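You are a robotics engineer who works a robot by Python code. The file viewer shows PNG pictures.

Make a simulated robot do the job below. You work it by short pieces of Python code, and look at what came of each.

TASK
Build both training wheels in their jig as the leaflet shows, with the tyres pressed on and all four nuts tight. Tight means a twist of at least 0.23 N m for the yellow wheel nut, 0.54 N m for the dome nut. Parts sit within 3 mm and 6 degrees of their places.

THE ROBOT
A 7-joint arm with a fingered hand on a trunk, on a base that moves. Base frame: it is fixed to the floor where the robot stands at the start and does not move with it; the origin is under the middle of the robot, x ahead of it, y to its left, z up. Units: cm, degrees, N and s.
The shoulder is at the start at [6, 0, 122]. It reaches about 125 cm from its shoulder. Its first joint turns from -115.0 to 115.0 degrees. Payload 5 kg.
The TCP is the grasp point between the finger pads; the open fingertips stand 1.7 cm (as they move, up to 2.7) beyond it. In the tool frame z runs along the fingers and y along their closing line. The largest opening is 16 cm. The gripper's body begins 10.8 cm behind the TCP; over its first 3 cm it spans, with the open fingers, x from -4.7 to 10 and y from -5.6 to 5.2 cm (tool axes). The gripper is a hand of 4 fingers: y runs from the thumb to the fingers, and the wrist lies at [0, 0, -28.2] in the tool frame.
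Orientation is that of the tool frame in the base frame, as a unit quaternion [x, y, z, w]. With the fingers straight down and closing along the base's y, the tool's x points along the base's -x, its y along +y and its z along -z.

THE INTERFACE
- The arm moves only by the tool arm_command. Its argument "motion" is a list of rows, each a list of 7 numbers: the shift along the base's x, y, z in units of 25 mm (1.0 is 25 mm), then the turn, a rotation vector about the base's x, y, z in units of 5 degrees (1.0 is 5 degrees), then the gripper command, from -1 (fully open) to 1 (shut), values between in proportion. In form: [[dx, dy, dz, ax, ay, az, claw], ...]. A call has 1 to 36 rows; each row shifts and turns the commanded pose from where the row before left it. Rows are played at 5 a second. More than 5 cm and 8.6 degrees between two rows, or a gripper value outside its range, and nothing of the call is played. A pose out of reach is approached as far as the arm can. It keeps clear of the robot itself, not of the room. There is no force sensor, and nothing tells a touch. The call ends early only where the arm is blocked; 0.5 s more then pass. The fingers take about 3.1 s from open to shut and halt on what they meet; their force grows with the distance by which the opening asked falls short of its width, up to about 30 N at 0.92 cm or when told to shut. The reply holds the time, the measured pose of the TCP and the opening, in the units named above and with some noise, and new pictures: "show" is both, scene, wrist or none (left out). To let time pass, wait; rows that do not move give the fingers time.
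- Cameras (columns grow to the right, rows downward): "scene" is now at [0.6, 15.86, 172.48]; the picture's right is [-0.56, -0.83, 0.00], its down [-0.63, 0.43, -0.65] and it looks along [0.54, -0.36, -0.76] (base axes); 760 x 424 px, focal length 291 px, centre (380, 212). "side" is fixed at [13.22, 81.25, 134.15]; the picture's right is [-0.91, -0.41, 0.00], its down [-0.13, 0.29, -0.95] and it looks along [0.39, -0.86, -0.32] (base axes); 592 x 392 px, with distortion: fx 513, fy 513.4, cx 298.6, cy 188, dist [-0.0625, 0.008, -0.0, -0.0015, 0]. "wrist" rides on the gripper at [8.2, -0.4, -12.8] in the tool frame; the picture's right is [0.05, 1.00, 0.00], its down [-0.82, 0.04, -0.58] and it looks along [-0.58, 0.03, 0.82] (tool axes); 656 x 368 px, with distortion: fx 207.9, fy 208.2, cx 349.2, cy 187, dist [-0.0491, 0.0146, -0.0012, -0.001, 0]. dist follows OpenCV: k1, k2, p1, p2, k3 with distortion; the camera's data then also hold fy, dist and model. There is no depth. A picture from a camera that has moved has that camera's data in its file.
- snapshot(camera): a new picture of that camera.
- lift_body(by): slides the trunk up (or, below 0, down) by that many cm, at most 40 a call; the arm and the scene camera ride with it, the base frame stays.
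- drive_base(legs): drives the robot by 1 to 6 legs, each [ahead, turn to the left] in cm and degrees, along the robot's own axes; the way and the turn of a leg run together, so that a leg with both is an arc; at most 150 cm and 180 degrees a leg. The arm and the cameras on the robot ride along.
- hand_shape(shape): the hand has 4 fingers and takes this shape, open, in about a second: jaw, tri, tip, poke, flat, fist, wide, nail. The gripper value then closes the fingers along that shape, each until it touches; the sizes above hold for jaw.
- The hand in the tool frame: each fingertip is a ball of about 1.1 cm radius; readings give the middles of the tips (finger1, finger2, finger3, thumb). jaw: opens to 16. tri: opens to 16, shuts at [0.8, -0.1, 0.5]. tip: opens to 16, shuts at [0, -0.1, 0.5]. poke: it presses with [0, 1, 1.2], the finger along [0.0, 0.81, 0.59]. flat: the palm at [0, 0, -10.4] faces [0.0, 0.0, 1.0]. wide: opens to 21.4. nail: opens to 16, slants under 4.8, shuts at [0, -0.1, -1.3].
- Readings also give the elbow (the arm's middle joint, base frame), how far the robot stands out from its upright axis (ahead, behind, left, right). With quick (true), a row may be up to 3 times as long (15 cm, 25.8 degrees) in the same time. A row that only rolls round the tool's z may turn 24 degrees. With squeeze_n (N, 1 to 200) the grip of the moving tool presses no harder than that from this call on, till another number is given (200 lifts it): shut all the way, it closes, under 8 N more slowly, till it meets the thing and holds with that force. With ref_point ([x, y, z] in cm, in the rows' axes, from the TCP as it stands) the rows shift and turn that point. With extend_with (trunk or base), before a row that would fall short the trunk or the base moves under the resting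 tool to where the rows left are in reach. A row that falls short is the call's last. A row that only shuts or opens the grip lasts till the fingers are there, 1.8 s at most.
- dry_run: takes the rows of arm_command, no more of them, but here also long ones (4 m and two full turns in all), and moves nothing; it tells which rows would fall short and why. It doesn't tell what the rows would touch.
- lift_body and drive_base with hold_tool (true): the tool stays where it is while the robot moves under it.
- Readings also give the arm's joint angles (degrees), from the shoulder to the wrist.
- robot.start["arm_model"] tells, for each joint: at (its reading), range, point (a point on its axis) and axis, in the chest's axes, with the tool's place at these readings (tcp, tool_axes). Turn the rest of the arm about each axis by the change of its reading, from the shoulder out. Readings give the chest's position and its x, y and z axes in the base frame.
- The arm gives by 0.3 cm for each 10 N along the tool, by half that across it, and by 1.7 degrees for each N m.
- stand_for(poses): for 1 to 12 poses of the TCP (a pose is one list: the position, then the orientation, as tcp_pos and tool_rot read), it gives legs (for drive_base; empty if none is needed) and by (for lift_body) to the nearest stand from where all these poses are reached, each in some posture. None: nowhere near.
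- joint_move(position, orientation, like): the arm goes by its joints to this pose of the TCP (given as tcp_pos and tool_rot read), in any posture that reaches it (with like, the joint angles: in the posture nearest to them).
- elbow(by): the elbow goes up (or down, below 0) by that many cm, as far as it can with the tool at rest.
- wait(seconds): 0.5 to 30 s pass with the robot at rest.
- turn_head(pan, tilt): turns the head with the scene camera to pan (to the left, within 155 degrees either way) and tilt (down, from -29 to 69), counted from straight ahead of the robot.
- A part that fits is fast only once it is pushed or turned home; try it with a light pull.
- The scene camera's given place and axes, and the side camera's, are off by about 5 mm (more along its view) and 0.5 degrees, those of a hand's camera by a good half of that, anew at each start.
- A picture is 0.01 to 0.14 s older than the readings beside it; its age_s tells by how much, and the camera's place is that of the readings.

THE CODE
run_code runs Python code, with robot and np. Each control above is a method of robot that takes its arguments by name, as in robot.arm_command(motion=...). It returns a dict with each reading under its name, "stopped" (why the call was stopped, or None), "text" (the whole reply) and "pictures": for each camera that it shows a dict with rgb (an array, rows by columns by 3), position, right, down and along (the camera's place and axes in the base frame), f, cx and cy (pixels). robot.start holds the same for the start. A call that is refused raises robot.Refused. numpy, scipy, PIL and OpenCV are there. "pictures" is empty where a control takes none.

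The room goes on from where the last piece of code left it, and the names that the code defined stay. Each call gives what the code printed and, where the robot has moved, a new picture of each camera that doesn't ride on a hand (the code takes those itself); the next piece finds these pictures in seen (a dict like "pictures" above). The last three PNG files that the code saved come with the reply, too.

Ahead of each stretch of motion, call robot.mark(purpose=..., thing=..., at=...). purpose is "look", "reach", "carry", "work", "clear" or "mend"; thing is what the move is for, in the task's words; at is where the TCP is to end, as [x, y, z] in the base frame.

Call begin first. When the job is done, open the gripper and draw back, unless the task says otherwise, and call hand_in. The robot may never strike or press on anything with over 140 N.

Request:
begin()

```text
The code runs in /workdir/runs/start0.
t: 0.0
tcp_pos: [36.41, -39.96, 108.65]
tool_rot: [0.0, 1.0, 0.001, 0.0]
width: 15.96
shape: jaw
fingertips: [[2.98, 9.12, 0.73], [-0.01, 9.0, 0.65], [-3.01, 9.02, 0.63], [-0.03, -9.06, 0.55]]
joint angles: [86.3, 18.5, 38.4, 124.8, -17.0, 41.9, -126.6]
elbow: [9.62, -19.07, 168.52]
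trunk travel left (down, up): [-57.5, 41.5]
robot x, y, heading: [0.01, 0.05, 0.0]
stands out: [43.3, 31.0, 35.0, 50.6]
chest position: [0.0, -0.05, 121.99]
chest axes: [[1.0, 0.0002, 0.0], [-0.0002, 1.0, 0.0], [0.0, 0.0, 1.0]]
head pan, tilt: [-34.1, 49.6]
at 0 s; pictures: scene, side
```

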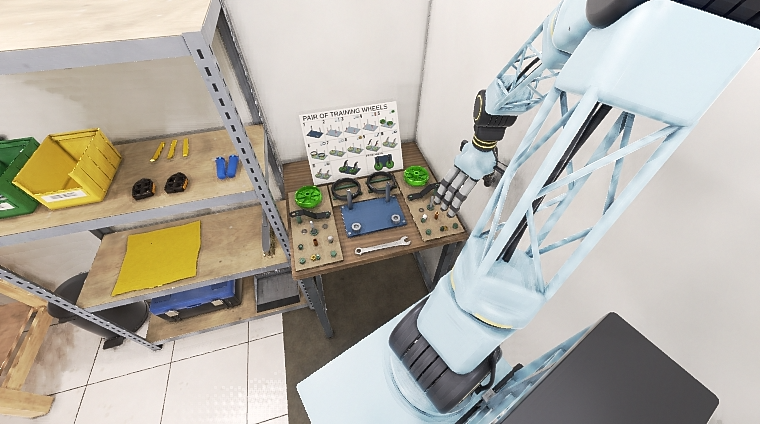

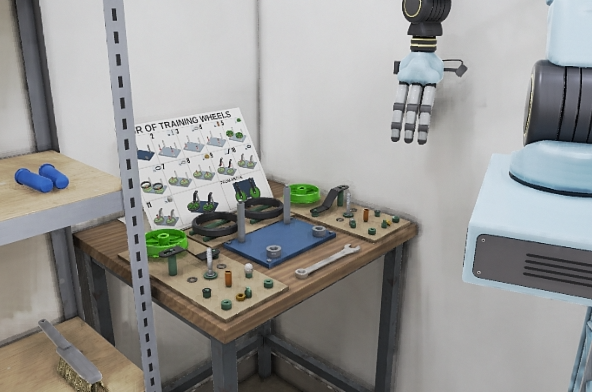

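```python
import numpy as np, cv2
from PIL import Image
print(robot.start.keys())
for k,v in robot.start.items():
    if k!='pictures': print(k, v)
for k,p in robot.start['pictures'].items():
    print(k,{a:b for a,b in p.items() if a!='rgb'})
def save(rgb,name,box=None,s=1):
    im=Image.fromarray(np.asarray(rgb).astype(np.uint8))
    if box: im=im.crop(box)
    im=im.resize((int(im.width*s),int(im.height*s)),Image.LANCZOS)
    im.save(name)
P=robot.start['pictures']
save(P['scene']['rgb'],'a.png',(270,90,480,290),5)
save(P['side']['rgb'],'b.png',(100,100,430,350),4)
w=robot.snapshot(camera='wrist')
print({a:b for a,b in w['pictures']['wrist'].items() if a!='rgb'})
save(w['pictures']['wrist']['rgb'],'c.png',None,2)
```

```text
dict_keys(['stopped', 'text', 't', 'tcp_pos', 'tool_rot', 'width', 'shape', 'fingertips', 'joint angles', 'elbow', 'trunk travel left (down, up)', 'robot x, y, heading', 'stands out', 'chest position', 'chest axes', 'head pan, tilt', 'pictures', 'arm_model'])
stopped None
text t: 0.0
tcp_pos: [36.41, -39.96, 108.65]
tool_rot: [0.0, 1.0, 0.001, 0.0]
width: 15.96
shape: jaw
fingertips: [[2.98, 9.12, 0.73], [-0.01, 9.0, 0.65], [-3.01, 9.02, 0.63], [-0.03, -9.06, 0.55]]
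joint angles: [86.3, 18.5, 38.4, 124.8, -17.0, 41.9, -126.6]
elbow: [9.62, -19.07, 168.52]
trunk travel left (down, up): [-57.5, 41.5]
robot x, y, heading: [0.01, 0.05, 0.0]
stands out: [43.3, 31.0, 35.0, 50.6]
chest position: [0.0, -0.05, 121.99]
chest axes: [[1.0, 0.0002, 0.0], [-0.0002, 1.0, 0.0], [0.0, 0.0, 1.0]]
head pan, tilt: [-34.1, 49.6]
t 0.0
tcp_pos [36.41, -39.96, 108.65]
tool_rot [0.0, 1.0, 0.001, 0.0]
width 15.96
shape jaw
fingertips [[2.98, 9.12, 0.73], [-0.01, 9.0, 0.65], [-3.01, 9.02, 0.63], [-0.03, -9.06, 0.55]]
joint angles [86.3, 18.5, 38.4, 124.8, -17.0, 41.9, -126.6]
elbow [9.62, -19.07, 168.52]
trunk travel left (down, up) [-57.5, 41.5]
robot x, y, heading [0.01, 0.05, 0.0]
stands out [43.3, 31.0, 35.0, 50.6]
chest position [0.0, -0.05, 121.99]
chest axes [[1.0, 0.0002, 0.0], [-0.0002, 1.0, 0.0], [0.0, 0.0, 1.0]]
head pan, tilt [-34.1, 49.6]
arm_model {'at': [86.33, 18.45, 38.35, 124.75, -17.03, 41.93, -126.62], 'range': [[-112.0, 112.0], [-18.0, 155.0], [-147.0, 147.0], [2.0, 147.0], [-164.0, 164.0], [-115.0, 115.0], [-172.0, 172.0]], 'point': [[5.99, 0.0, -9.99], [5.99, 0.0, 0.01], [6.3, -4.73, 14.21], [9.89, -18.8, 46.29], [19.51, -27.51, 38.06], [36.32, -39.96, 14.73], [36.31, -39.95, 7.73]], 'axis': [[0.0, 0.0, -1.0], [0.9979, 0.0641, 0.0], [0.0202, -0.3158, 0.9486], [0.7449, 0.6376, 0.1964], [0.5364, -0.3972, -0.7446], [0.596, 0.803, 0.001], [-0.0002, 0.0014, -1.0]], 'slides': [False, False, False, False, False, False, False], 'tcp': [36.31, -39.92, -13.44], 'tool_axes': [[-1.0, -0.0007, 0.0002], [-0.0007, 1.0, 0.0014], [-0.0002, 0.0014, -1.0]]}
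scene {'position': array([  0.6 ,  15.86, 172.48]), 'right': array([-0.5609, -0.8279,  0.    ]), 'down': array([-0.6309,  0.4274, -0.6475]), 'along': array([ 0.536 , -0.3632, -0.7621]), 'f': 290.6, 'cx': 380.0, 'cy': 212.0, 'age_s': 0.021}
wrist {'position': array([ 28.16, -40.44, 121.45]), 'right': array([-0.0519,  0.9986,  0.0014]), 'down': array([0.8157, 0.0416, 0.5769]), 'along': array([ 0.576 ,  0.031 , -0.8168]), 'f': 207.9, 'cx': 349.2, 'cy': 187.0, 'fy': 208.2, 'dist': array([-0.0491,  0.0146, -0.0012, -0.001 ,  0.    ]), 'model': 'radial', 'age_s': 0.038}
side {'position': array([ 13.22,  81.25, 134.15]), 'right': array([-0.9115, -0.4113,  0.    ]), 'down': array([-0.1325,  0.2937, -0.9467]), 'along': array([ 0.3894, -0.8629, -0.3222]), 'f': 513.0, 'cx': 298.6, 'cy': 188.0, 'fy': 513.4, 'dist': array([-0.0625,  0.008 , -0.    , -0.0015,  0.    ]), 'model': 'radial', 'age_s': 0.065}
{'position': array([ 28.16, -40.44, 121.45]), 'right': array([-0.0519,  0.9986,  0.0014]), 'down': array([0.8157, 0.0416, 0.5769]), 'along': array([ 0.576 ,  0.031 , -0.8168]), 'f': 207.9, 'cx': 349.2, 'cy': 187.0, 'fy': 208.2, 'dist': array([-0.0491,  0.0146, -0.0012, -0.001 ,  0.    ]), 'model': 'radial', 'age_s': 0.038}
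at 0 s; pictures: a.png, b.png, c.png
```

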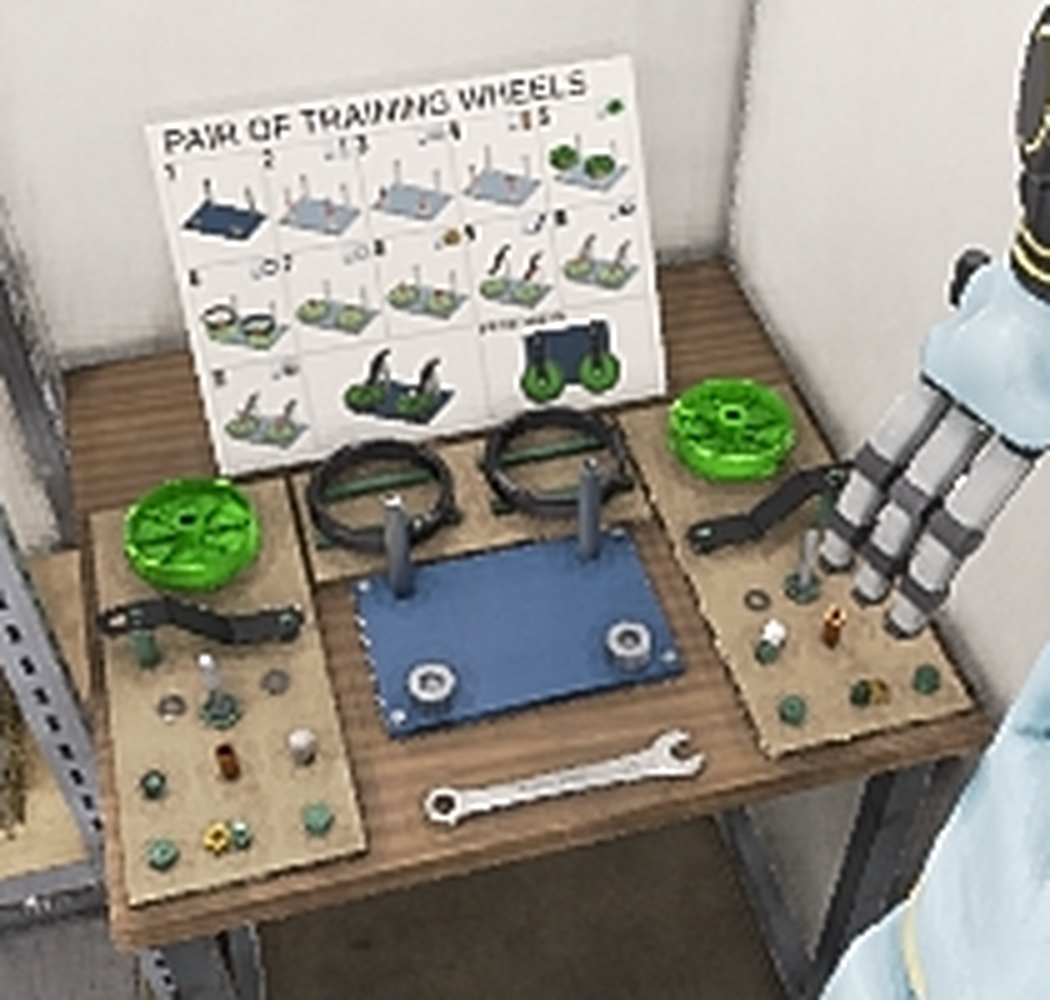

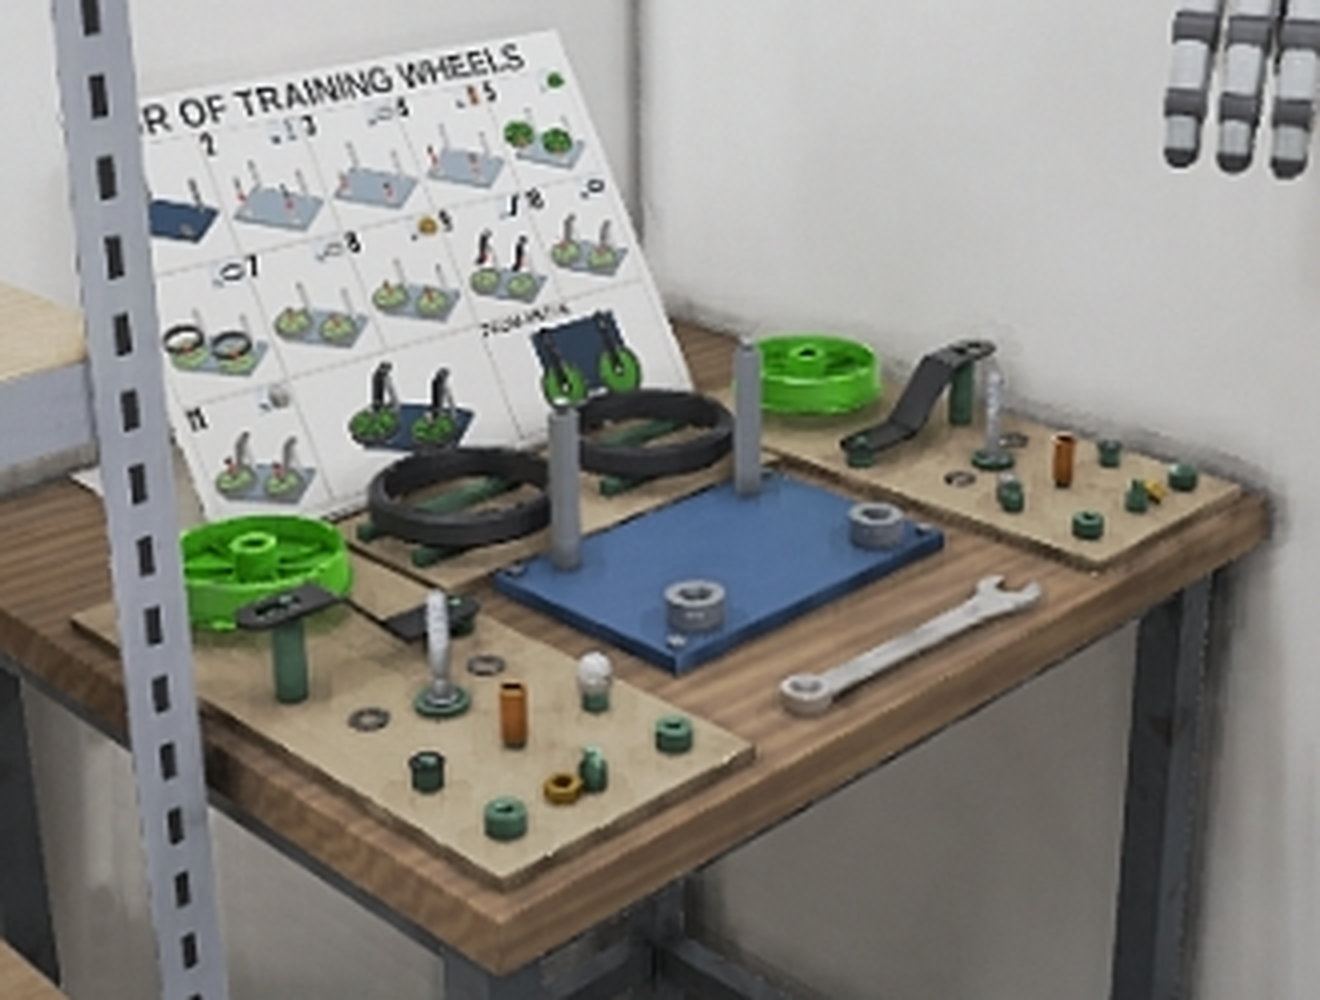

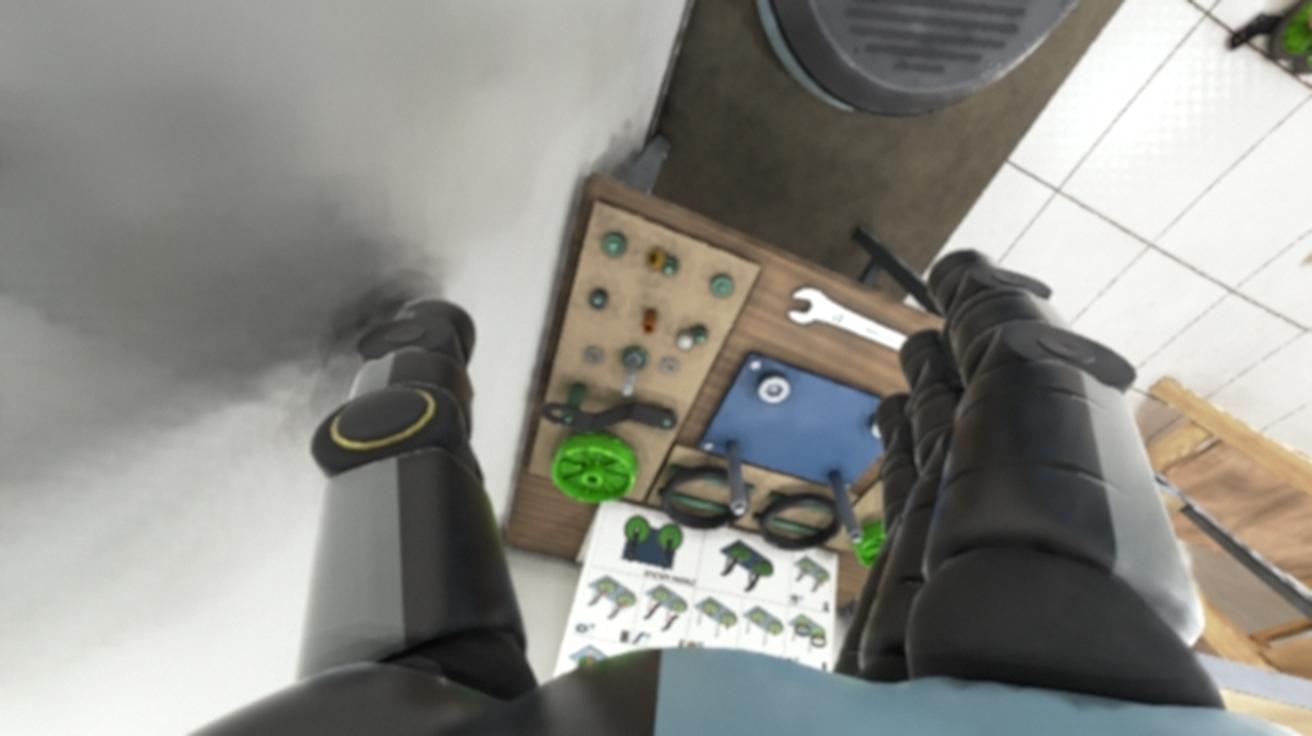

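```python
from scipy.spatial.transform import Rotation as Rot
import time
def avg(cam,n=8):
    ps=[robot.snapshot(camera=cam)['pictures'][cam] for i in range(n)]
    p=dict(ps[-1]); p['rgb']=np.mean([q['rgb'].astype(np.float32) for q in ps],0)
    for k in ['position','right','down','along']: p[k]=np.mean([q[k] for q in ps],0)
    return p
def KD(p):
    K=np.array([[p['f'],0,p['cx']],[0,p.get('fy',p['f']),p['cy']],[0,0,1.]])
    D=np.array(p.get('dist',np.zeros(5)),float)
    return K,D
def Rm(p):
    M=np.array([p['right'],p['down'],p['along']],float)
    U,_,Vt=np.linalg.svd(M); return U@Vt
def ray(p,uv):
    K,D=KD(p)
    x=cv2.undistortPointsIter(np.array(uv,float).reshape(-1,1,2),K,D,None,None,(3,50,1e-9)).reshape(-1,2)[0]
    d=Rm(p).T@np.array([x[0],x[1],1]); return d/np.linalg.norm(d)
def proj(p,X):
    K,D=KD(p); X=np.array(X,float).reshape(-1,3)
    c=(X-p['position'])@Rm(p).T
    uv,_=cv2.projectPoints(c.reshape(-1,1,3),np.zeros(3),np.zeros(3),K,D)
    return uv.reshape(-1,2)
def onz(p,uv,z):
    d=ray(p,uv); return p['position']+d*(z-p['position'][2])/d[2]
def tri(obs):
    A=np.zeros((3,3));b=np.zeros(3)
    for p,uv in obs:
        d=ray(p,uv);M=np.eye(3)-np.outer(d,d);A+=M;b+=M@p['position']
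    X=np.linalg.solve(A,b)
    return X,[np.round(proj(p,X)[0]-uv,1) for p,uv in obs]
S0=avg('scene',10);D0=avg('side',10);W0=avg('wrist',10)
save(D0['rgb'],'a.png',(125,100,285,240),8)
save(S0['rgb'],'b.png',(295,95,410,190),10)
print(robot.snapshot(camera='side')['t'])
```

```text
Traceback (most recent call last):
  File "code2", line 36, in <module>
    print(robot.snapshot(camera='side')['t'])
          ~~~~~~~~~~~~~~~~~~~~~~~~~~~~~^^^^^
KeyError: 't'
at 0 s; pictures: a.png, b.png
```

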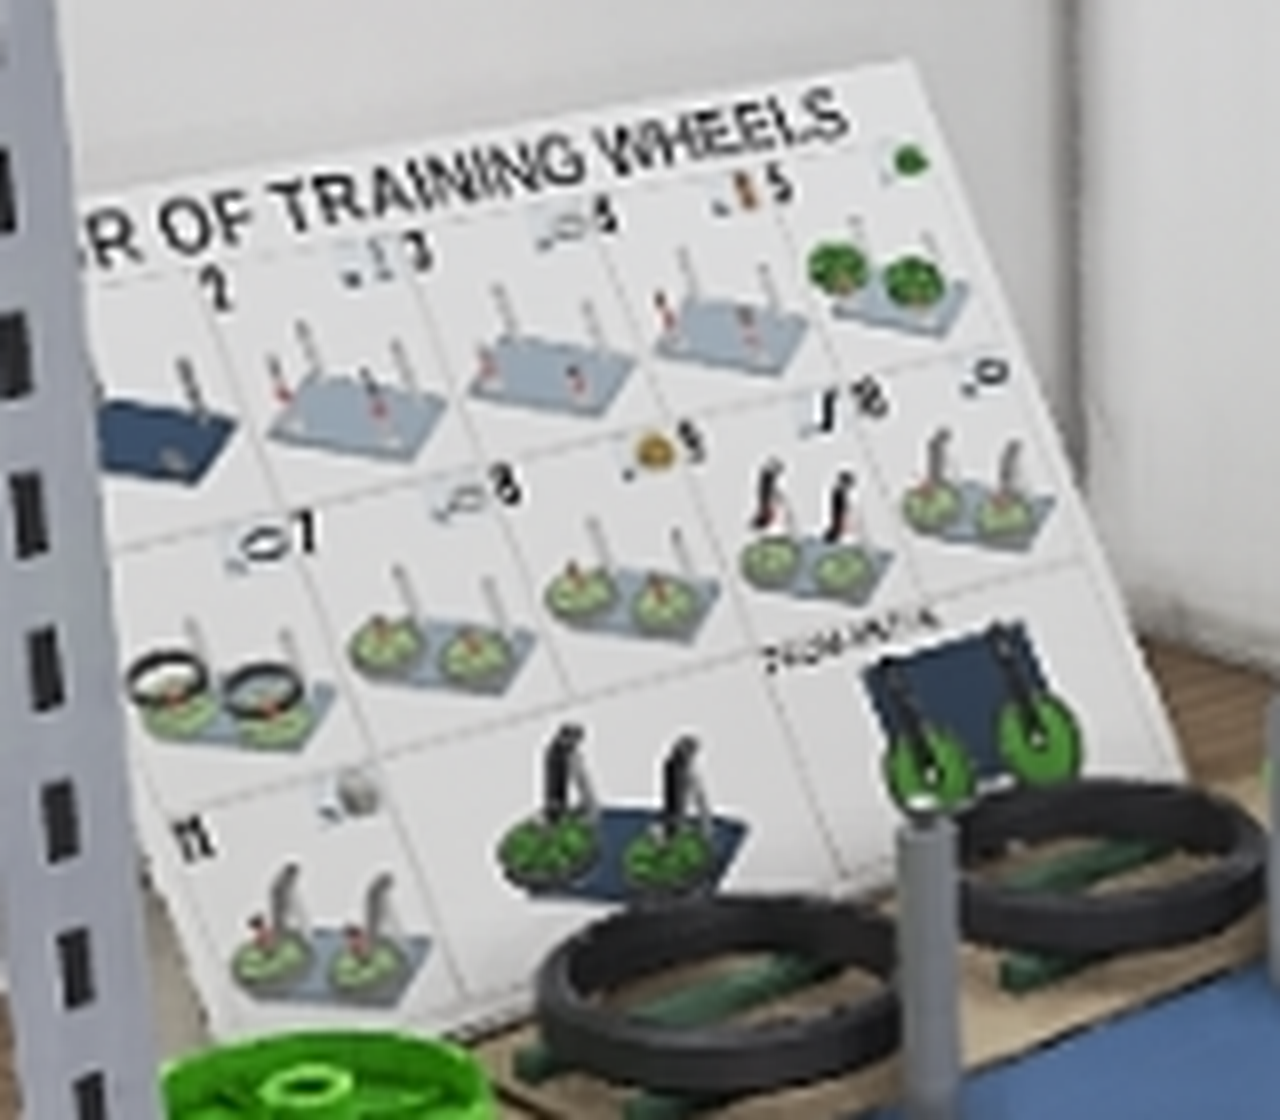

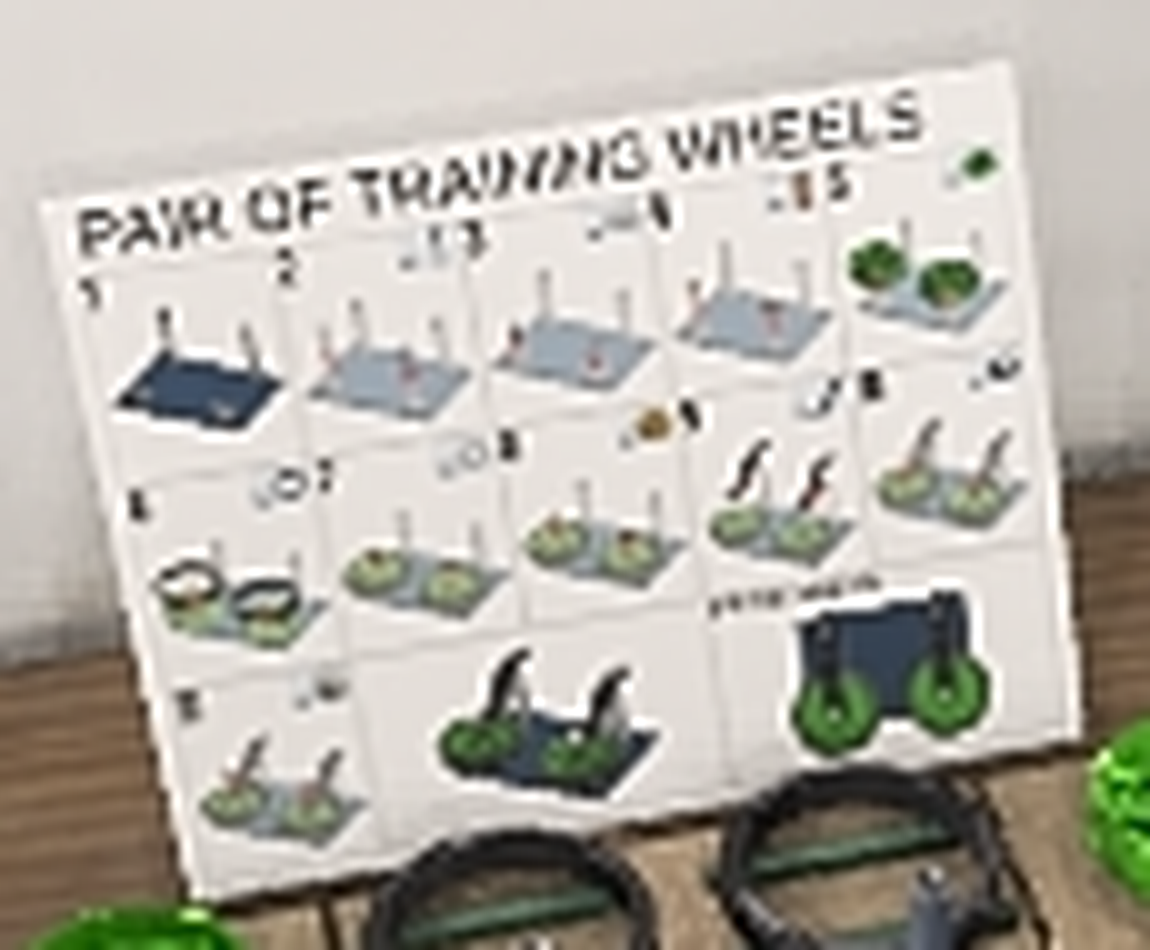

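```python
np.set_printoptions(precision=2,suppress=True,linewidth=160)
sc=lambda x,y:(S0,np.array([x/5+270,y/5+90]))
sd=lambda x,y:(D0,np.array([x/4+100,y/4+100]))
wr=lambda x,y:(W0,np.array([x/2,y/2]))
F={'sockL':[sc(432,682),sd(695,592)],
'sockR':[sc(628,640),sd(877,513),wr(773,390)],
'postL':[sc(394,500),sd(563,408),wr(857,537)],
'postR':[sc(591,465),sd(746,343),wr(739,509)],
'wheelL':[sc(188,520),sd(254,543)],
'wheelR':[sc(734,414),sd(807,352),wr(593,480)],
'boltLtop':[sc(206,661),sd(436,595)],
'boltRtop':[sc(812,535),sd(993,370),wr(628,392)],
'sleeveLtop':[sc(226,751),sd(512,686)],
'sleeveRtop':[sc(836,612),sd(1064,438),wr(648,328)],
'ynutL':[sc(217,836),sd(563,782)],
'ynutR':[sc(878,690),sd(1152,488),wr(656,259)],
'domeL':[sc(302,742),sd(595,668)],
'domeR':[sc(772,633),sd(1008,484),wr(685,341)],
'wL1':[sc(172,707),sd(369,718)],
'wL2':[sc(276,682),sd(486,665)],
'wR1':[sc(758,600),sd(960,479),wr(669,366)],
'wR2':[sd(1013,440),wr(594,355)],
'bwL':[sc(153,781),sd(427,760)],
'bwR':[sd(1110,445),wr(597,298)],
'pegL1':[sc(162,851),sd(505,808)],
'pegL2':[sc(318,818),sd(673,725)],
'pegR1':[sc(793,708),sd(1088,517),wr(722,286)],
'pegR2':[sc(927,678),sd(1183,470),wr(613,244)],
'ring':[sc(443,803),sd(805,686)],
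'tabFL':[sc(122,938),sd(497,925)],
'tabFR':[sd(1270,497),wr(592,174)],
'jigFL':[sc(392,735),sd(680,660)],
'jigFR':[sc(686,668),sd(943,535),wr(750,350)],
'leafTR':[sc(630,57),sd(553,30)],
'leafBL':[sc(222,473),sd(212,520)],
}
X={}
for k,o in F.items():
    x,e=tri(o);X[k]=x;print(k,x,e)
```

```text
sockL [ 63.08 -15.3   82.43] [array([-0.1, -0.1]), array([0.2, 0.2])]
sockR [ 57.61 -30.15  82.63] [array([-0.3,  0.4]), array([ 0.5, -0.1]), array([-0.5,  0.7])]
postL [ 73.36 -18.46  91.5 ] [array([-0.6,  1.1]), array([ 0.4, -1. ]), array([-1.1,  0.6])]
postR [ 68.4  -33.75  91.39] [array([-0.6,  0.3]), array([ 0.7, -0.1]), array([-0.7,  0.5])]
wheelL [87.74 -6.47 84.56] [array([-0.1, -0.1]), array([0.2, 0.2])]
wheelR [ 72.37 -52.4   84.46] [array([-0.6,  0.3]), array([ 0.4, -0.2]), array([-0.7,  0.2])]
boltLtop [71.   -0.7  87.05] [array([-0., -0.]), array([0., 0.])]
boltRtop [ 55.42 -46.51  87.13] [array([-0.6,  0.1]), array([1.2, 0.6]), array([-0.7,  1.4])]
sleeveLtop [65.26  1.12 83.74] [array([-0.2, -0.2]), array([0.4, 0.3])]
sleeveRtop [ 49.68 -44.72  83.84] [array([-0.5,  0.9]), array([ 1. , -0.1]), array([-1.1,  2.1])]
ynutL [60.48  4.54 81.21] [array([0.1, 0.1]), array([-0.2, -0.1])]
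ynutR [ 43.15 -43.92  81.52] [array([-0.2,  0.6]), array([1.2, 0.1]), array([-0.5,  2.2])]
domeL [63.45 -4.15 82.72] [array([-0.1, -0.1]), array([0.1, 0.1])]
domeR [ 52.33 -40.77  81.46] [array([-0.3,  0.6]), array([0.8, 0.1]), array([-0.6,  1.4])]
wL1 [73.71  2.25 80.54] [array([-0.1, -0.1]), array([0.2, 0.1])]
wL2 [71.4  -5.68 80.46] [array([-0.1, -0.1]), array([0.2, 0.1])]
wR1 [ 56.38 -42.63  80.47] [array([-0.5,  0.5]), array([ 0.8, -0. ]), array([-0.8,  1. ])]
wR2 [ 55.46 -51.32  80.22] [array([0.7, 0.6]), array([0. , 1.1])]
bwL [67.12  6.49 81.84] [array([-0., -0.]), array([0.1, 0. ])]
bwR [ 47.71 -50.02  81.47] [array([1.4, 0.8]), array([0.2, 2.2])]
pegL1 [61.36  8.42 81.61] [array([-0., -0.]), array([0.1, 0.1])]
pegL2 [57.68 -2.2  81.54] [array([-0.2, -0.2]), array([0.5, 0.3])]
pegR1 [ 45.56 -37.18  81.64] [array([-0.4,  0.5]), array([1.3, 0.2]), array([-0.6,  1.9])]
pegR2 [ 41.97 -48.07  81.4 ] [array([-0.2,  0.4]), array([1.5, 0.3]), array([-0.3,  2.7])]
ring [ 54.1  -10.76  80.52] [array([0., 0.]), array([-0., -0.])]
tabFL [58.54 13.54 78.81] [array([-0.4, -0.6]), array([1.2, 0.8])]
tabFR [ 36.09 -49.81  79.68] [array([2.1, 0.5]), array([0.5, 3.3])]
jigFL [ 61.75 -10.75  80.44] [array([-0.1, -0.1]), array([0.2, 0.1])]
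jigFR [ 53.95 -33.21  80.45] [array([-0.5,  0.7]), array([1.5, 0.2]), array([-0.9,  2.1])]
leafTR [ 96.76 -57.8  106.06] [array([-0.1, -0.2]), array([0.2, 0.2])]
leafBL [ 94.94 -12.03  82.02] [array([-1.3, -1.5]), array([2.7, 2.1])]
at 0 s; pictures: none, as the robot has not moved
```

```python
save(S0['rgb'],'a.png',(160,0,560,380),3)
save(D0['rgb'],'b.png',None,2.5)
save(np.clip(W0['rgb'],0,255),'c.png',(240,60,480,340),4.5)
a=[robot.snapshot(camera='wrist')['pictures']['wrist'] for i in range(3)]
for p in a: print(p['position'],p['along'],p['age_s'])
print(np.std(a[0]['rgb'].astype(float)-a[1]['rgb']))
r=robot.snapshot(camera='wrist'); print(r.keys(), r['text'])
```

```text
[ 28.16 -40.44 121.45] [ 0.58  0.03 -0.82] 0.038
[ 28.16 -40.44 121.45] [ 0.58  0.03 -0.82] 0.038
[ 28.16 -40.44 121.45] [ 0.58  0.03 -0.82] 0.038
1.8702851551031052
dict_keys(['stopped', 'text', 'taken', 'pictures']) taken
at 0 s; pictures: a.png, b.png, c.png
```

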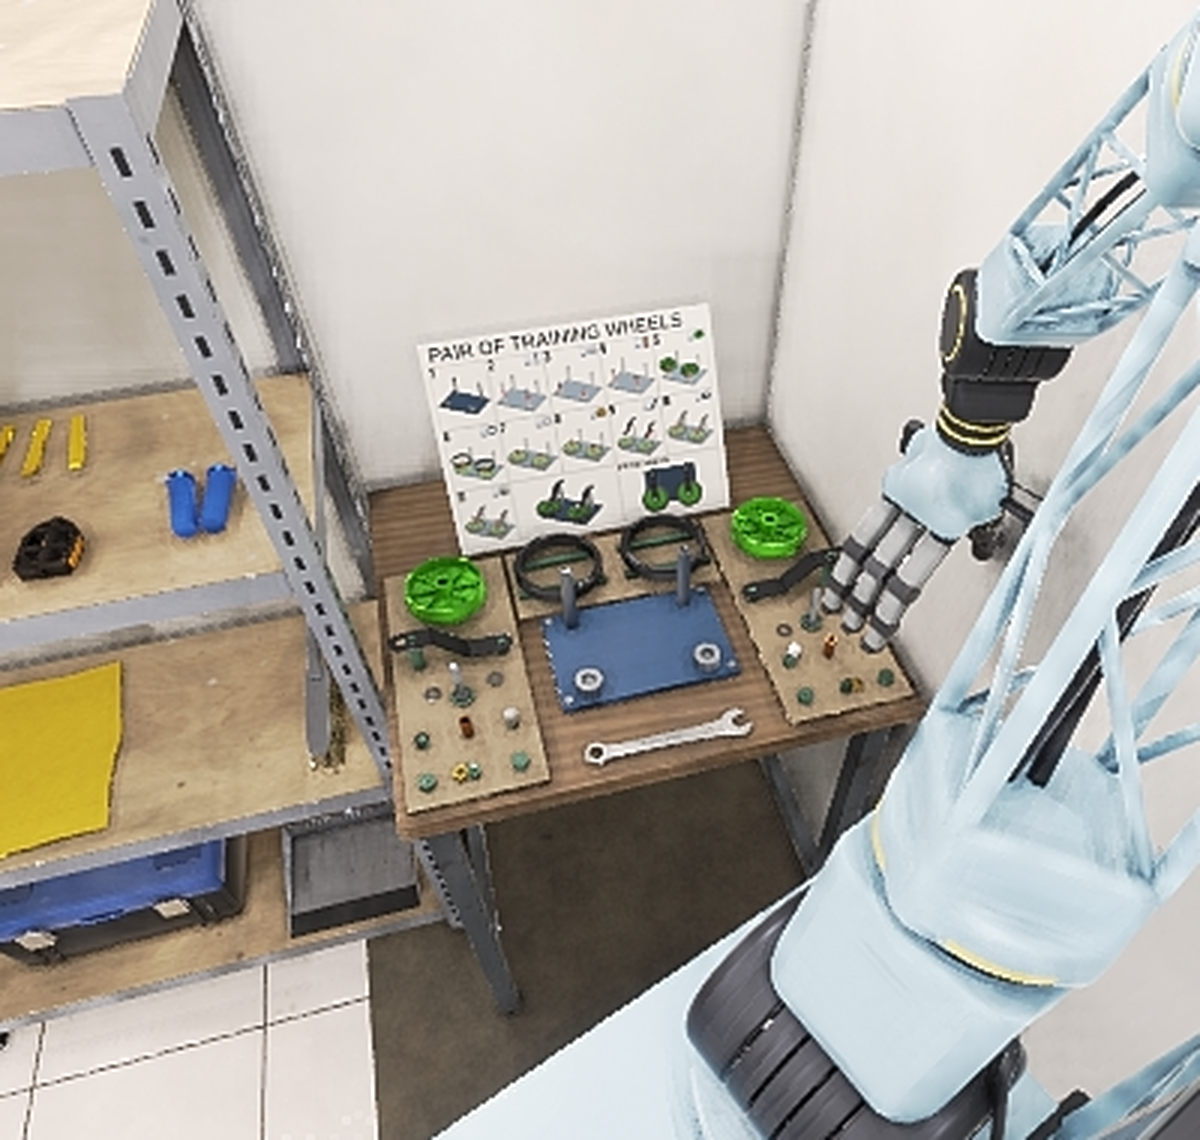

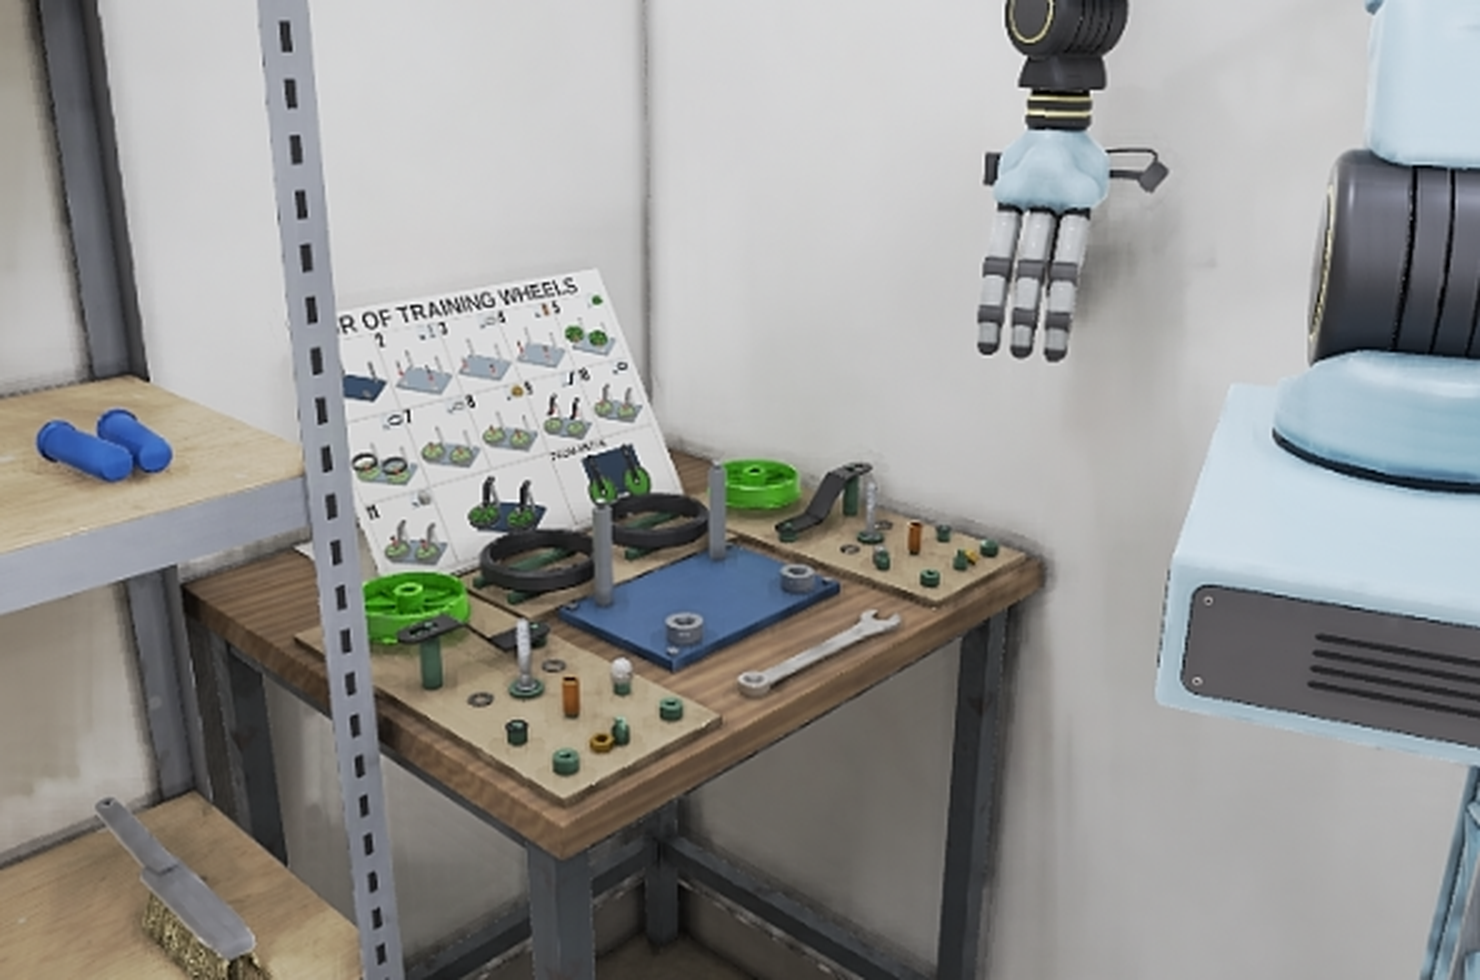

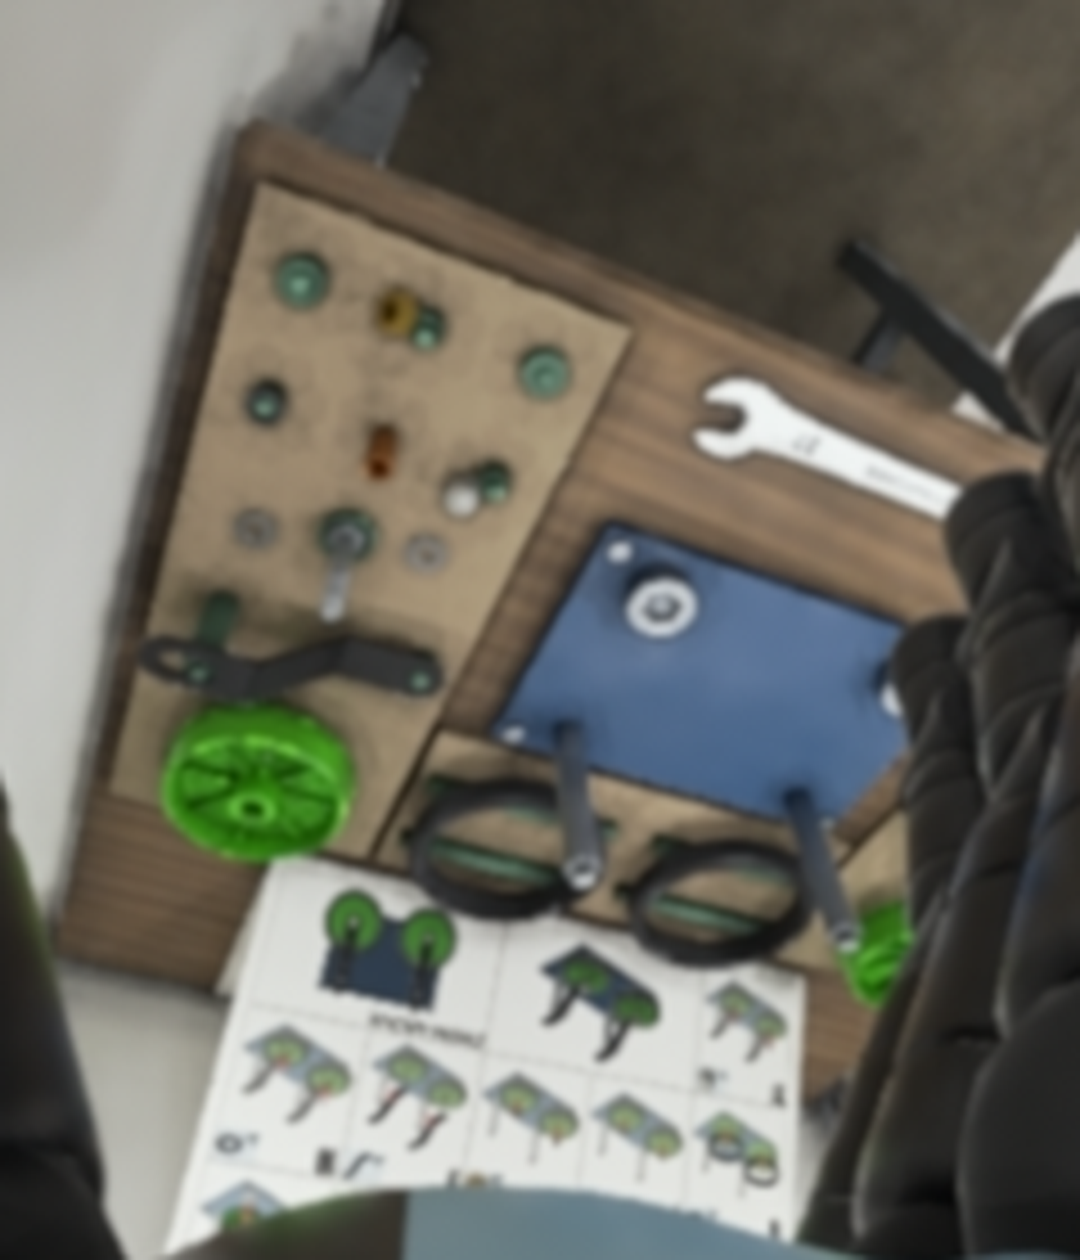

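```python
sc3=lambda x,y:(S0,np.array([x/3+160,y/3]))
sd25=lambda x,y:(D0,np.array([x/2.5,y/2.5]))
w45=lambda x,y:(W0,np.array([x/4.5+240,y/4.5+60]))
TH=np.radians(-18.7); U=np.array([np.cos(TH),np.sin(TH),0]);V=np.array([-np.sin(TH),np.cos(TH),0]);O=np.array([60.3,-22.7,0])
def toT(p): p=np.asarray(p,float)-O; return np.stack([p@U,p@V,p[...,2]],-1)
def toB(t): t=np.asarray(t,float); return O+t[...,0:1]*U+t[...,1:2]*V+t[...,2:3]*np.array([0,0,1.])
def vline(obs):
    A=[];b=[]
    for p,uv in obs:
        d=ray(p,uv)[:2];d/=np.linalg.norm(d);n=np.array([-d[1],d[0]]);A.append(n);b.append(n@p['position'][:2])
    x=np.linalg.lstsq(np.array(A),np.array(b),rcond=None)[0];return np.r_[x,0]
print('corner',toT(vline([sc3(812,10),sc3(772,420),sd25(645,10),sd25(647,400)])))
print('post slot',toT(vline([sc3(120,160),sc3(320,640),sd25(286,36),sd25(370,870)])))
print('post right edge',toT(vline([sc3(125,95),sc3(385,735),sd25(307,0),sd25(403,975)])))
print('table BR',toT(tri([sc3(764,427),w45(52,950)])[0]),'BL',toT(tri([sc3(370,493),sd25(184,583)])[0]))
print('wall floor',toT(onz(*wr(693,0),0)),toT(onz(*wr(655,125),0)))
print('shelf FR',toT(tri([sc3(292,572),sd25(305,476)])[0]),'BR',toT(tri([sc3(308,372),sd25(148,377)])[0]))
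for k,x in X.items(): print(k,toT(x))
```

```text
corner [ 52.59 -36.54   0.  ]
post slot [ 7.42 38.26  0.  ]
post right edge [ 8.08 36.03  0.  ]
table BR [ 50.13 -34.71  78.79] BL [49.31 33.81 79.58]
wall floor [-39.27 -33.91   0.  ] [-12.88 -34.03   0.  ]
shelf FR [  8.97  39.13 102.33] BR [ 46.28  35.93 103.52]
sockL [ 0.26  7.9  82.43]
sockR [-0.16 -7.92 82.63]
postL [11.02  8.2  91.5 ]
postR [11.22 -7.87 91.39]
wheelL [20.79 24.17 84.56]
wheelR [ 20.95 -24.26  84.46]
boltLtop [ 3.09 24.27 87.05]
boltRtop [  3.01 -24.12  87.13]
sleeveLtop [-2.94 24.15 83.74]
sleeveRtop [ -3.   -24.26  83.84]
ynutL [-8.57 25.86 81.21]
ynutR [ -9.44 -25.59  81.52]
domeL [-2.96 18.58 82.72]
domeR [ -1.76 -19.67  81.46]
wL1 [ 4.7  27.93 80.54]
wL2 [ 5.06 19.68 80.46]
wR1 [  2.67 -20.13  80.47]
wR2 [  4.59 -28.67  80.22]
bwL [-2.9  29.83 81.84]
bwR [ -3.17 -29.92  81.47]
pegL1 [-8.97 29.82 81.61]
pegL2 [-9.05 18.58 81.54]
pegR1 [ -9.32 -18.44  81.64]
pegR2 [ -9.23 -29.91  81.4 ]
ring [-9.7   9.33 80.52]
tabFL [-13.29  33.76  78.81]
tabFR [-14.24 -33.44  79.68]
jigFL [-2.46 11.79 80.44]
jigFR [ -2.64 -11.99  80.45]
leafTR [ 45.79 -21.55 106.06]
leafBL [29.39 21.21 82.02]
at 0 s; pictures: none, as the robot has not moved
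```

```python
R0=Rot.from_quat([0,1,0,0])
def RT(psi,tx=0,ty=0):
    # psi: yaw in the table frame (0 = camera on the near side); tx, ty: lean about tool x / y (deg)
    return Rot.from_rotvec([0,0,TH+np.radians(psi)])*R0*Rot.from_rotvec(np.radians([tx,ty,0]))
class St: pass
st=St(); st.P=np.array([36.4,-39.98,108.63]); st.R=R0; st.g=-1.0; st.psi=18.7; st.last=robot.start
LOG=[]
def g_of(w): return float(np.clip(1-w/8.,-1,1))
def meas(r=None):
    r=r or st.last
    return np.array(r['tcp_pos'],float),Rot.from_quat(r['tool_rot'])
def report(r,tag=''):
    st.last=r;p,R=meas(r)
    e=(R*st.R.inv()).as_rotvec()
    eT=np.degrees([e@U,e@V,e[2]])
    LOG.append((tag,st.P.copy(),st.R,st.g,{k:v for k,v in r.items() if k not in('pictures','text')}))
    print(tag,'t',r['t'],'T',toT(p),'err',toT(p)-toT(st.P),'rot',eT,'w',r['width'],'j7',r['joint angles'][6],'STOP '+str(r['stopped']) if r['stopped'] else '')
def play(poses,tag='',quiet=False,**kw):
    # poses: list of (P,R,g), absolute
    r=None
    for i in range(0,len(poses),36):
        rows=[];P,R=st.P,st.R
        for p,q,g in poses[i:i+36]:
            rows.append([float(a) for a in np.r_[(p-P)/2.5,np.degrees((q*R.inv()).as_rotvec())/5,g]]);P,R=p,q
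        r=robot.arm_command(motion=rows,**kw)
        st.P,st.R,st.g=np.array(P),R,g
        st.last=r
        if r['stopped']:
            print(r['text']);break
    if quiet and not r['stopped']: LOG.append((tag,st.P.copy(),st.R,st.g,{k:v for k,v in r.items() if k not in('pictures','text')}))
    else: report(r,tag)
    return r
st.tilt=np.zeros(2)
def plan(wps,v=3.0,w=7.5,rnd=2.0):
    # wps: list of dicts/tuples (T-position, psi, width or None, tilt or None); rounded corners, eased ends
    cur=np.r_[toT(st.P),st.psi,st.tilt,st.g]; pts=[cur]
    for wp in wps:
        wp=list(wp)+[None]*(4-len(wp)); c=pts[-1].copy()
        if wp[0] is not None: c[:3]=wp[0]
        if wp[1] is not None: c[3]=wp[1]
        if wp[2] is not None: c[6]=g_of(wp[2])
        if wp[3] is not None: c[4:6]=wp[3]
        pts.append(c)
    pts=np.array(pts)
    def cost(d): return max(np.linalg.norm(d[:3])/v,np.linalg.norm(d[3:6])/w,abs(d[6])/0.14,1e-6)
    dense=[pts[0]]
    for i in range(1,len(pts)-1):
        a,b,c=pts[i-1],pts[i],pts[i+1]
        fa=min(0.45,rnd/max(np.linalg.norm((b-a)[:3]),1e-6));fc=min(0.45,rnd/max(np.linalg.norm((c-b)[:3]),1e-6))
        s,e=b+(a-b)*fa,b+(c-b)*fc
        for t in np.linspace(0,1,9): dense.append((1-t)**2*s+2*t*(1-t)*b+t*t*e)
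    dense.append(pts[-1]);dense=np.array(dense)
    L=np.r_[0,np.cumsum([cost(d) for d in np.diff(dense,axis=0)])]
    n=int(np.ceil(L[-1]+(2 if L[-1]>2.5 else 0.0)));n=max(n,1)
    sp=np.ones(n)
    if n>4: sp[0]=sp[-1]=0.35;sp[1]=sp[-2]=0.7
    s=np.cumsum(sp)/sp.sum()*L[-1]
    Q=np.array([np.interp(s,L,dense[:,k]) for k in range(7)]).T
    return Q
def run(Q,tag='',**kw):
    poses=[(toB(q[:3]),RT(q[3],q[4],q[5]),float(np.clip(q[6],-1,1))) for q in Q]
    r=play(poses,tag,**kw); st.psi=Q[-1][3]; st.tilt=Q[-1][4:6].copy(); return r
def go(wps,tag='',v=3.0,w=7.5,rnd=2.0,**kw): return run(plan(wps,v,w,rnd),tag,**kw)
def mark(purpose,thing,T): robot.mark(purpose=purpose,thing=thing,at=[float(round(a,1)) for a in toB(np.array(T,float))])
VW={}
def look(name,n=4):
    p=avg('wrist',n); p['read']={k:v for k,v in st.last.items() if k not in('pictures','text')}; p['cmd']=(st.P.copy(),st.R); VW[name]=p; return p
W0['read']={k:v for k,v in robot.start.items() if k not in('pictures','text')};W0['cmd']=(st.P.copy(),st.R);VW['w0']=W0
mark('reach','right axle bolt',[3,-24.1,87])
r=robot.hand_shape(shape='tip');report(r,'tip');print(r['text'])
r=go([([-2,-15,101],0,5)],'way');print(r['text'])
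p=look('w1');save(p['rgb'],'a.png',None,2.5)
```

```text
tip t 0.9 T [-17.1  -24.01 108.65] err [0.   0.02 0.02] rot [0.11 0.04 0.11] w 15.93 j7 -126.6 
t: 0.9
tcp_pos: [36.41, -39.96, 108.65]
tool_rot: [-0.001, 1.0, 0.001, 0.0]
width: 15.93
shape: tip
fingertips: [[3.04, 12.22, -1.44], [-0.01, 9.0, 0.65], [-3.01, 12.36, -1.43], [0.02, -9.23, 0.41]]
joint angles: [86.3, 18.4, 38.4, 124.8, -17.0, 41.9, -126.6]
elbow: [9.62, -19.07, 168.52]
trunk travel left (down, up): [-57.5, 41.5]
robot x, y, heading: [0.01, 0.05, 0.0]
stands out: [43.3, 31.0, 35.0, 50.6]
chest position: [0.0, -0.05, 121.99]
chest axes: [[1.0, 0.0002, 0.0], [-0.0002, 1.0, 0.0], [0.0, 0.0, 1.0]]
head pan, tilt: [-34.1, 49.6]
way t 3.8 T [ -2.15 -14.99 101.  ] err [-0.15  0.01  0.  ] rot [0.19 0.26 0.06] w 5.08 j7 -88.9 
t: 3.8
tcp_pos: [53.46, -36.21, 101.0]
tool_rot: [0.162, 0.987, 0.002, -0.002]
width: 5.08
shape: tip
fingertips: [[2.97, 12.33, -1.44], [0.02, 3.1, 0.56], [-2.98, 12.37, -1.36], [0.03, -4.17, 0.38]]
joint angles: [59.5, 32.7, 27.7, 113.1, -22.9, 39.9, -88.9]
elbow: [23.13, -24.97, 161.79]
joints allow a turn about the tool's z of: [330.0, -120.0]
trunk travel left (down, up): [-57.5, 41.5]
robot x, y, heading: [0.01, 0.05, 0.0]
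stands out: [61.7, 31.0, 35.0, 45.1]
chest position: [-0.01, -0.06, 121.99]
chest axes: [[1.0, 0.0002, 0.0], [-0.0002, 1.0, 0.0001], [0.0, -0.0001, 1.0]]
head pan, tilt: [-34.1, 49.6]
at 4 s; pictures: scene, side, a.png
```

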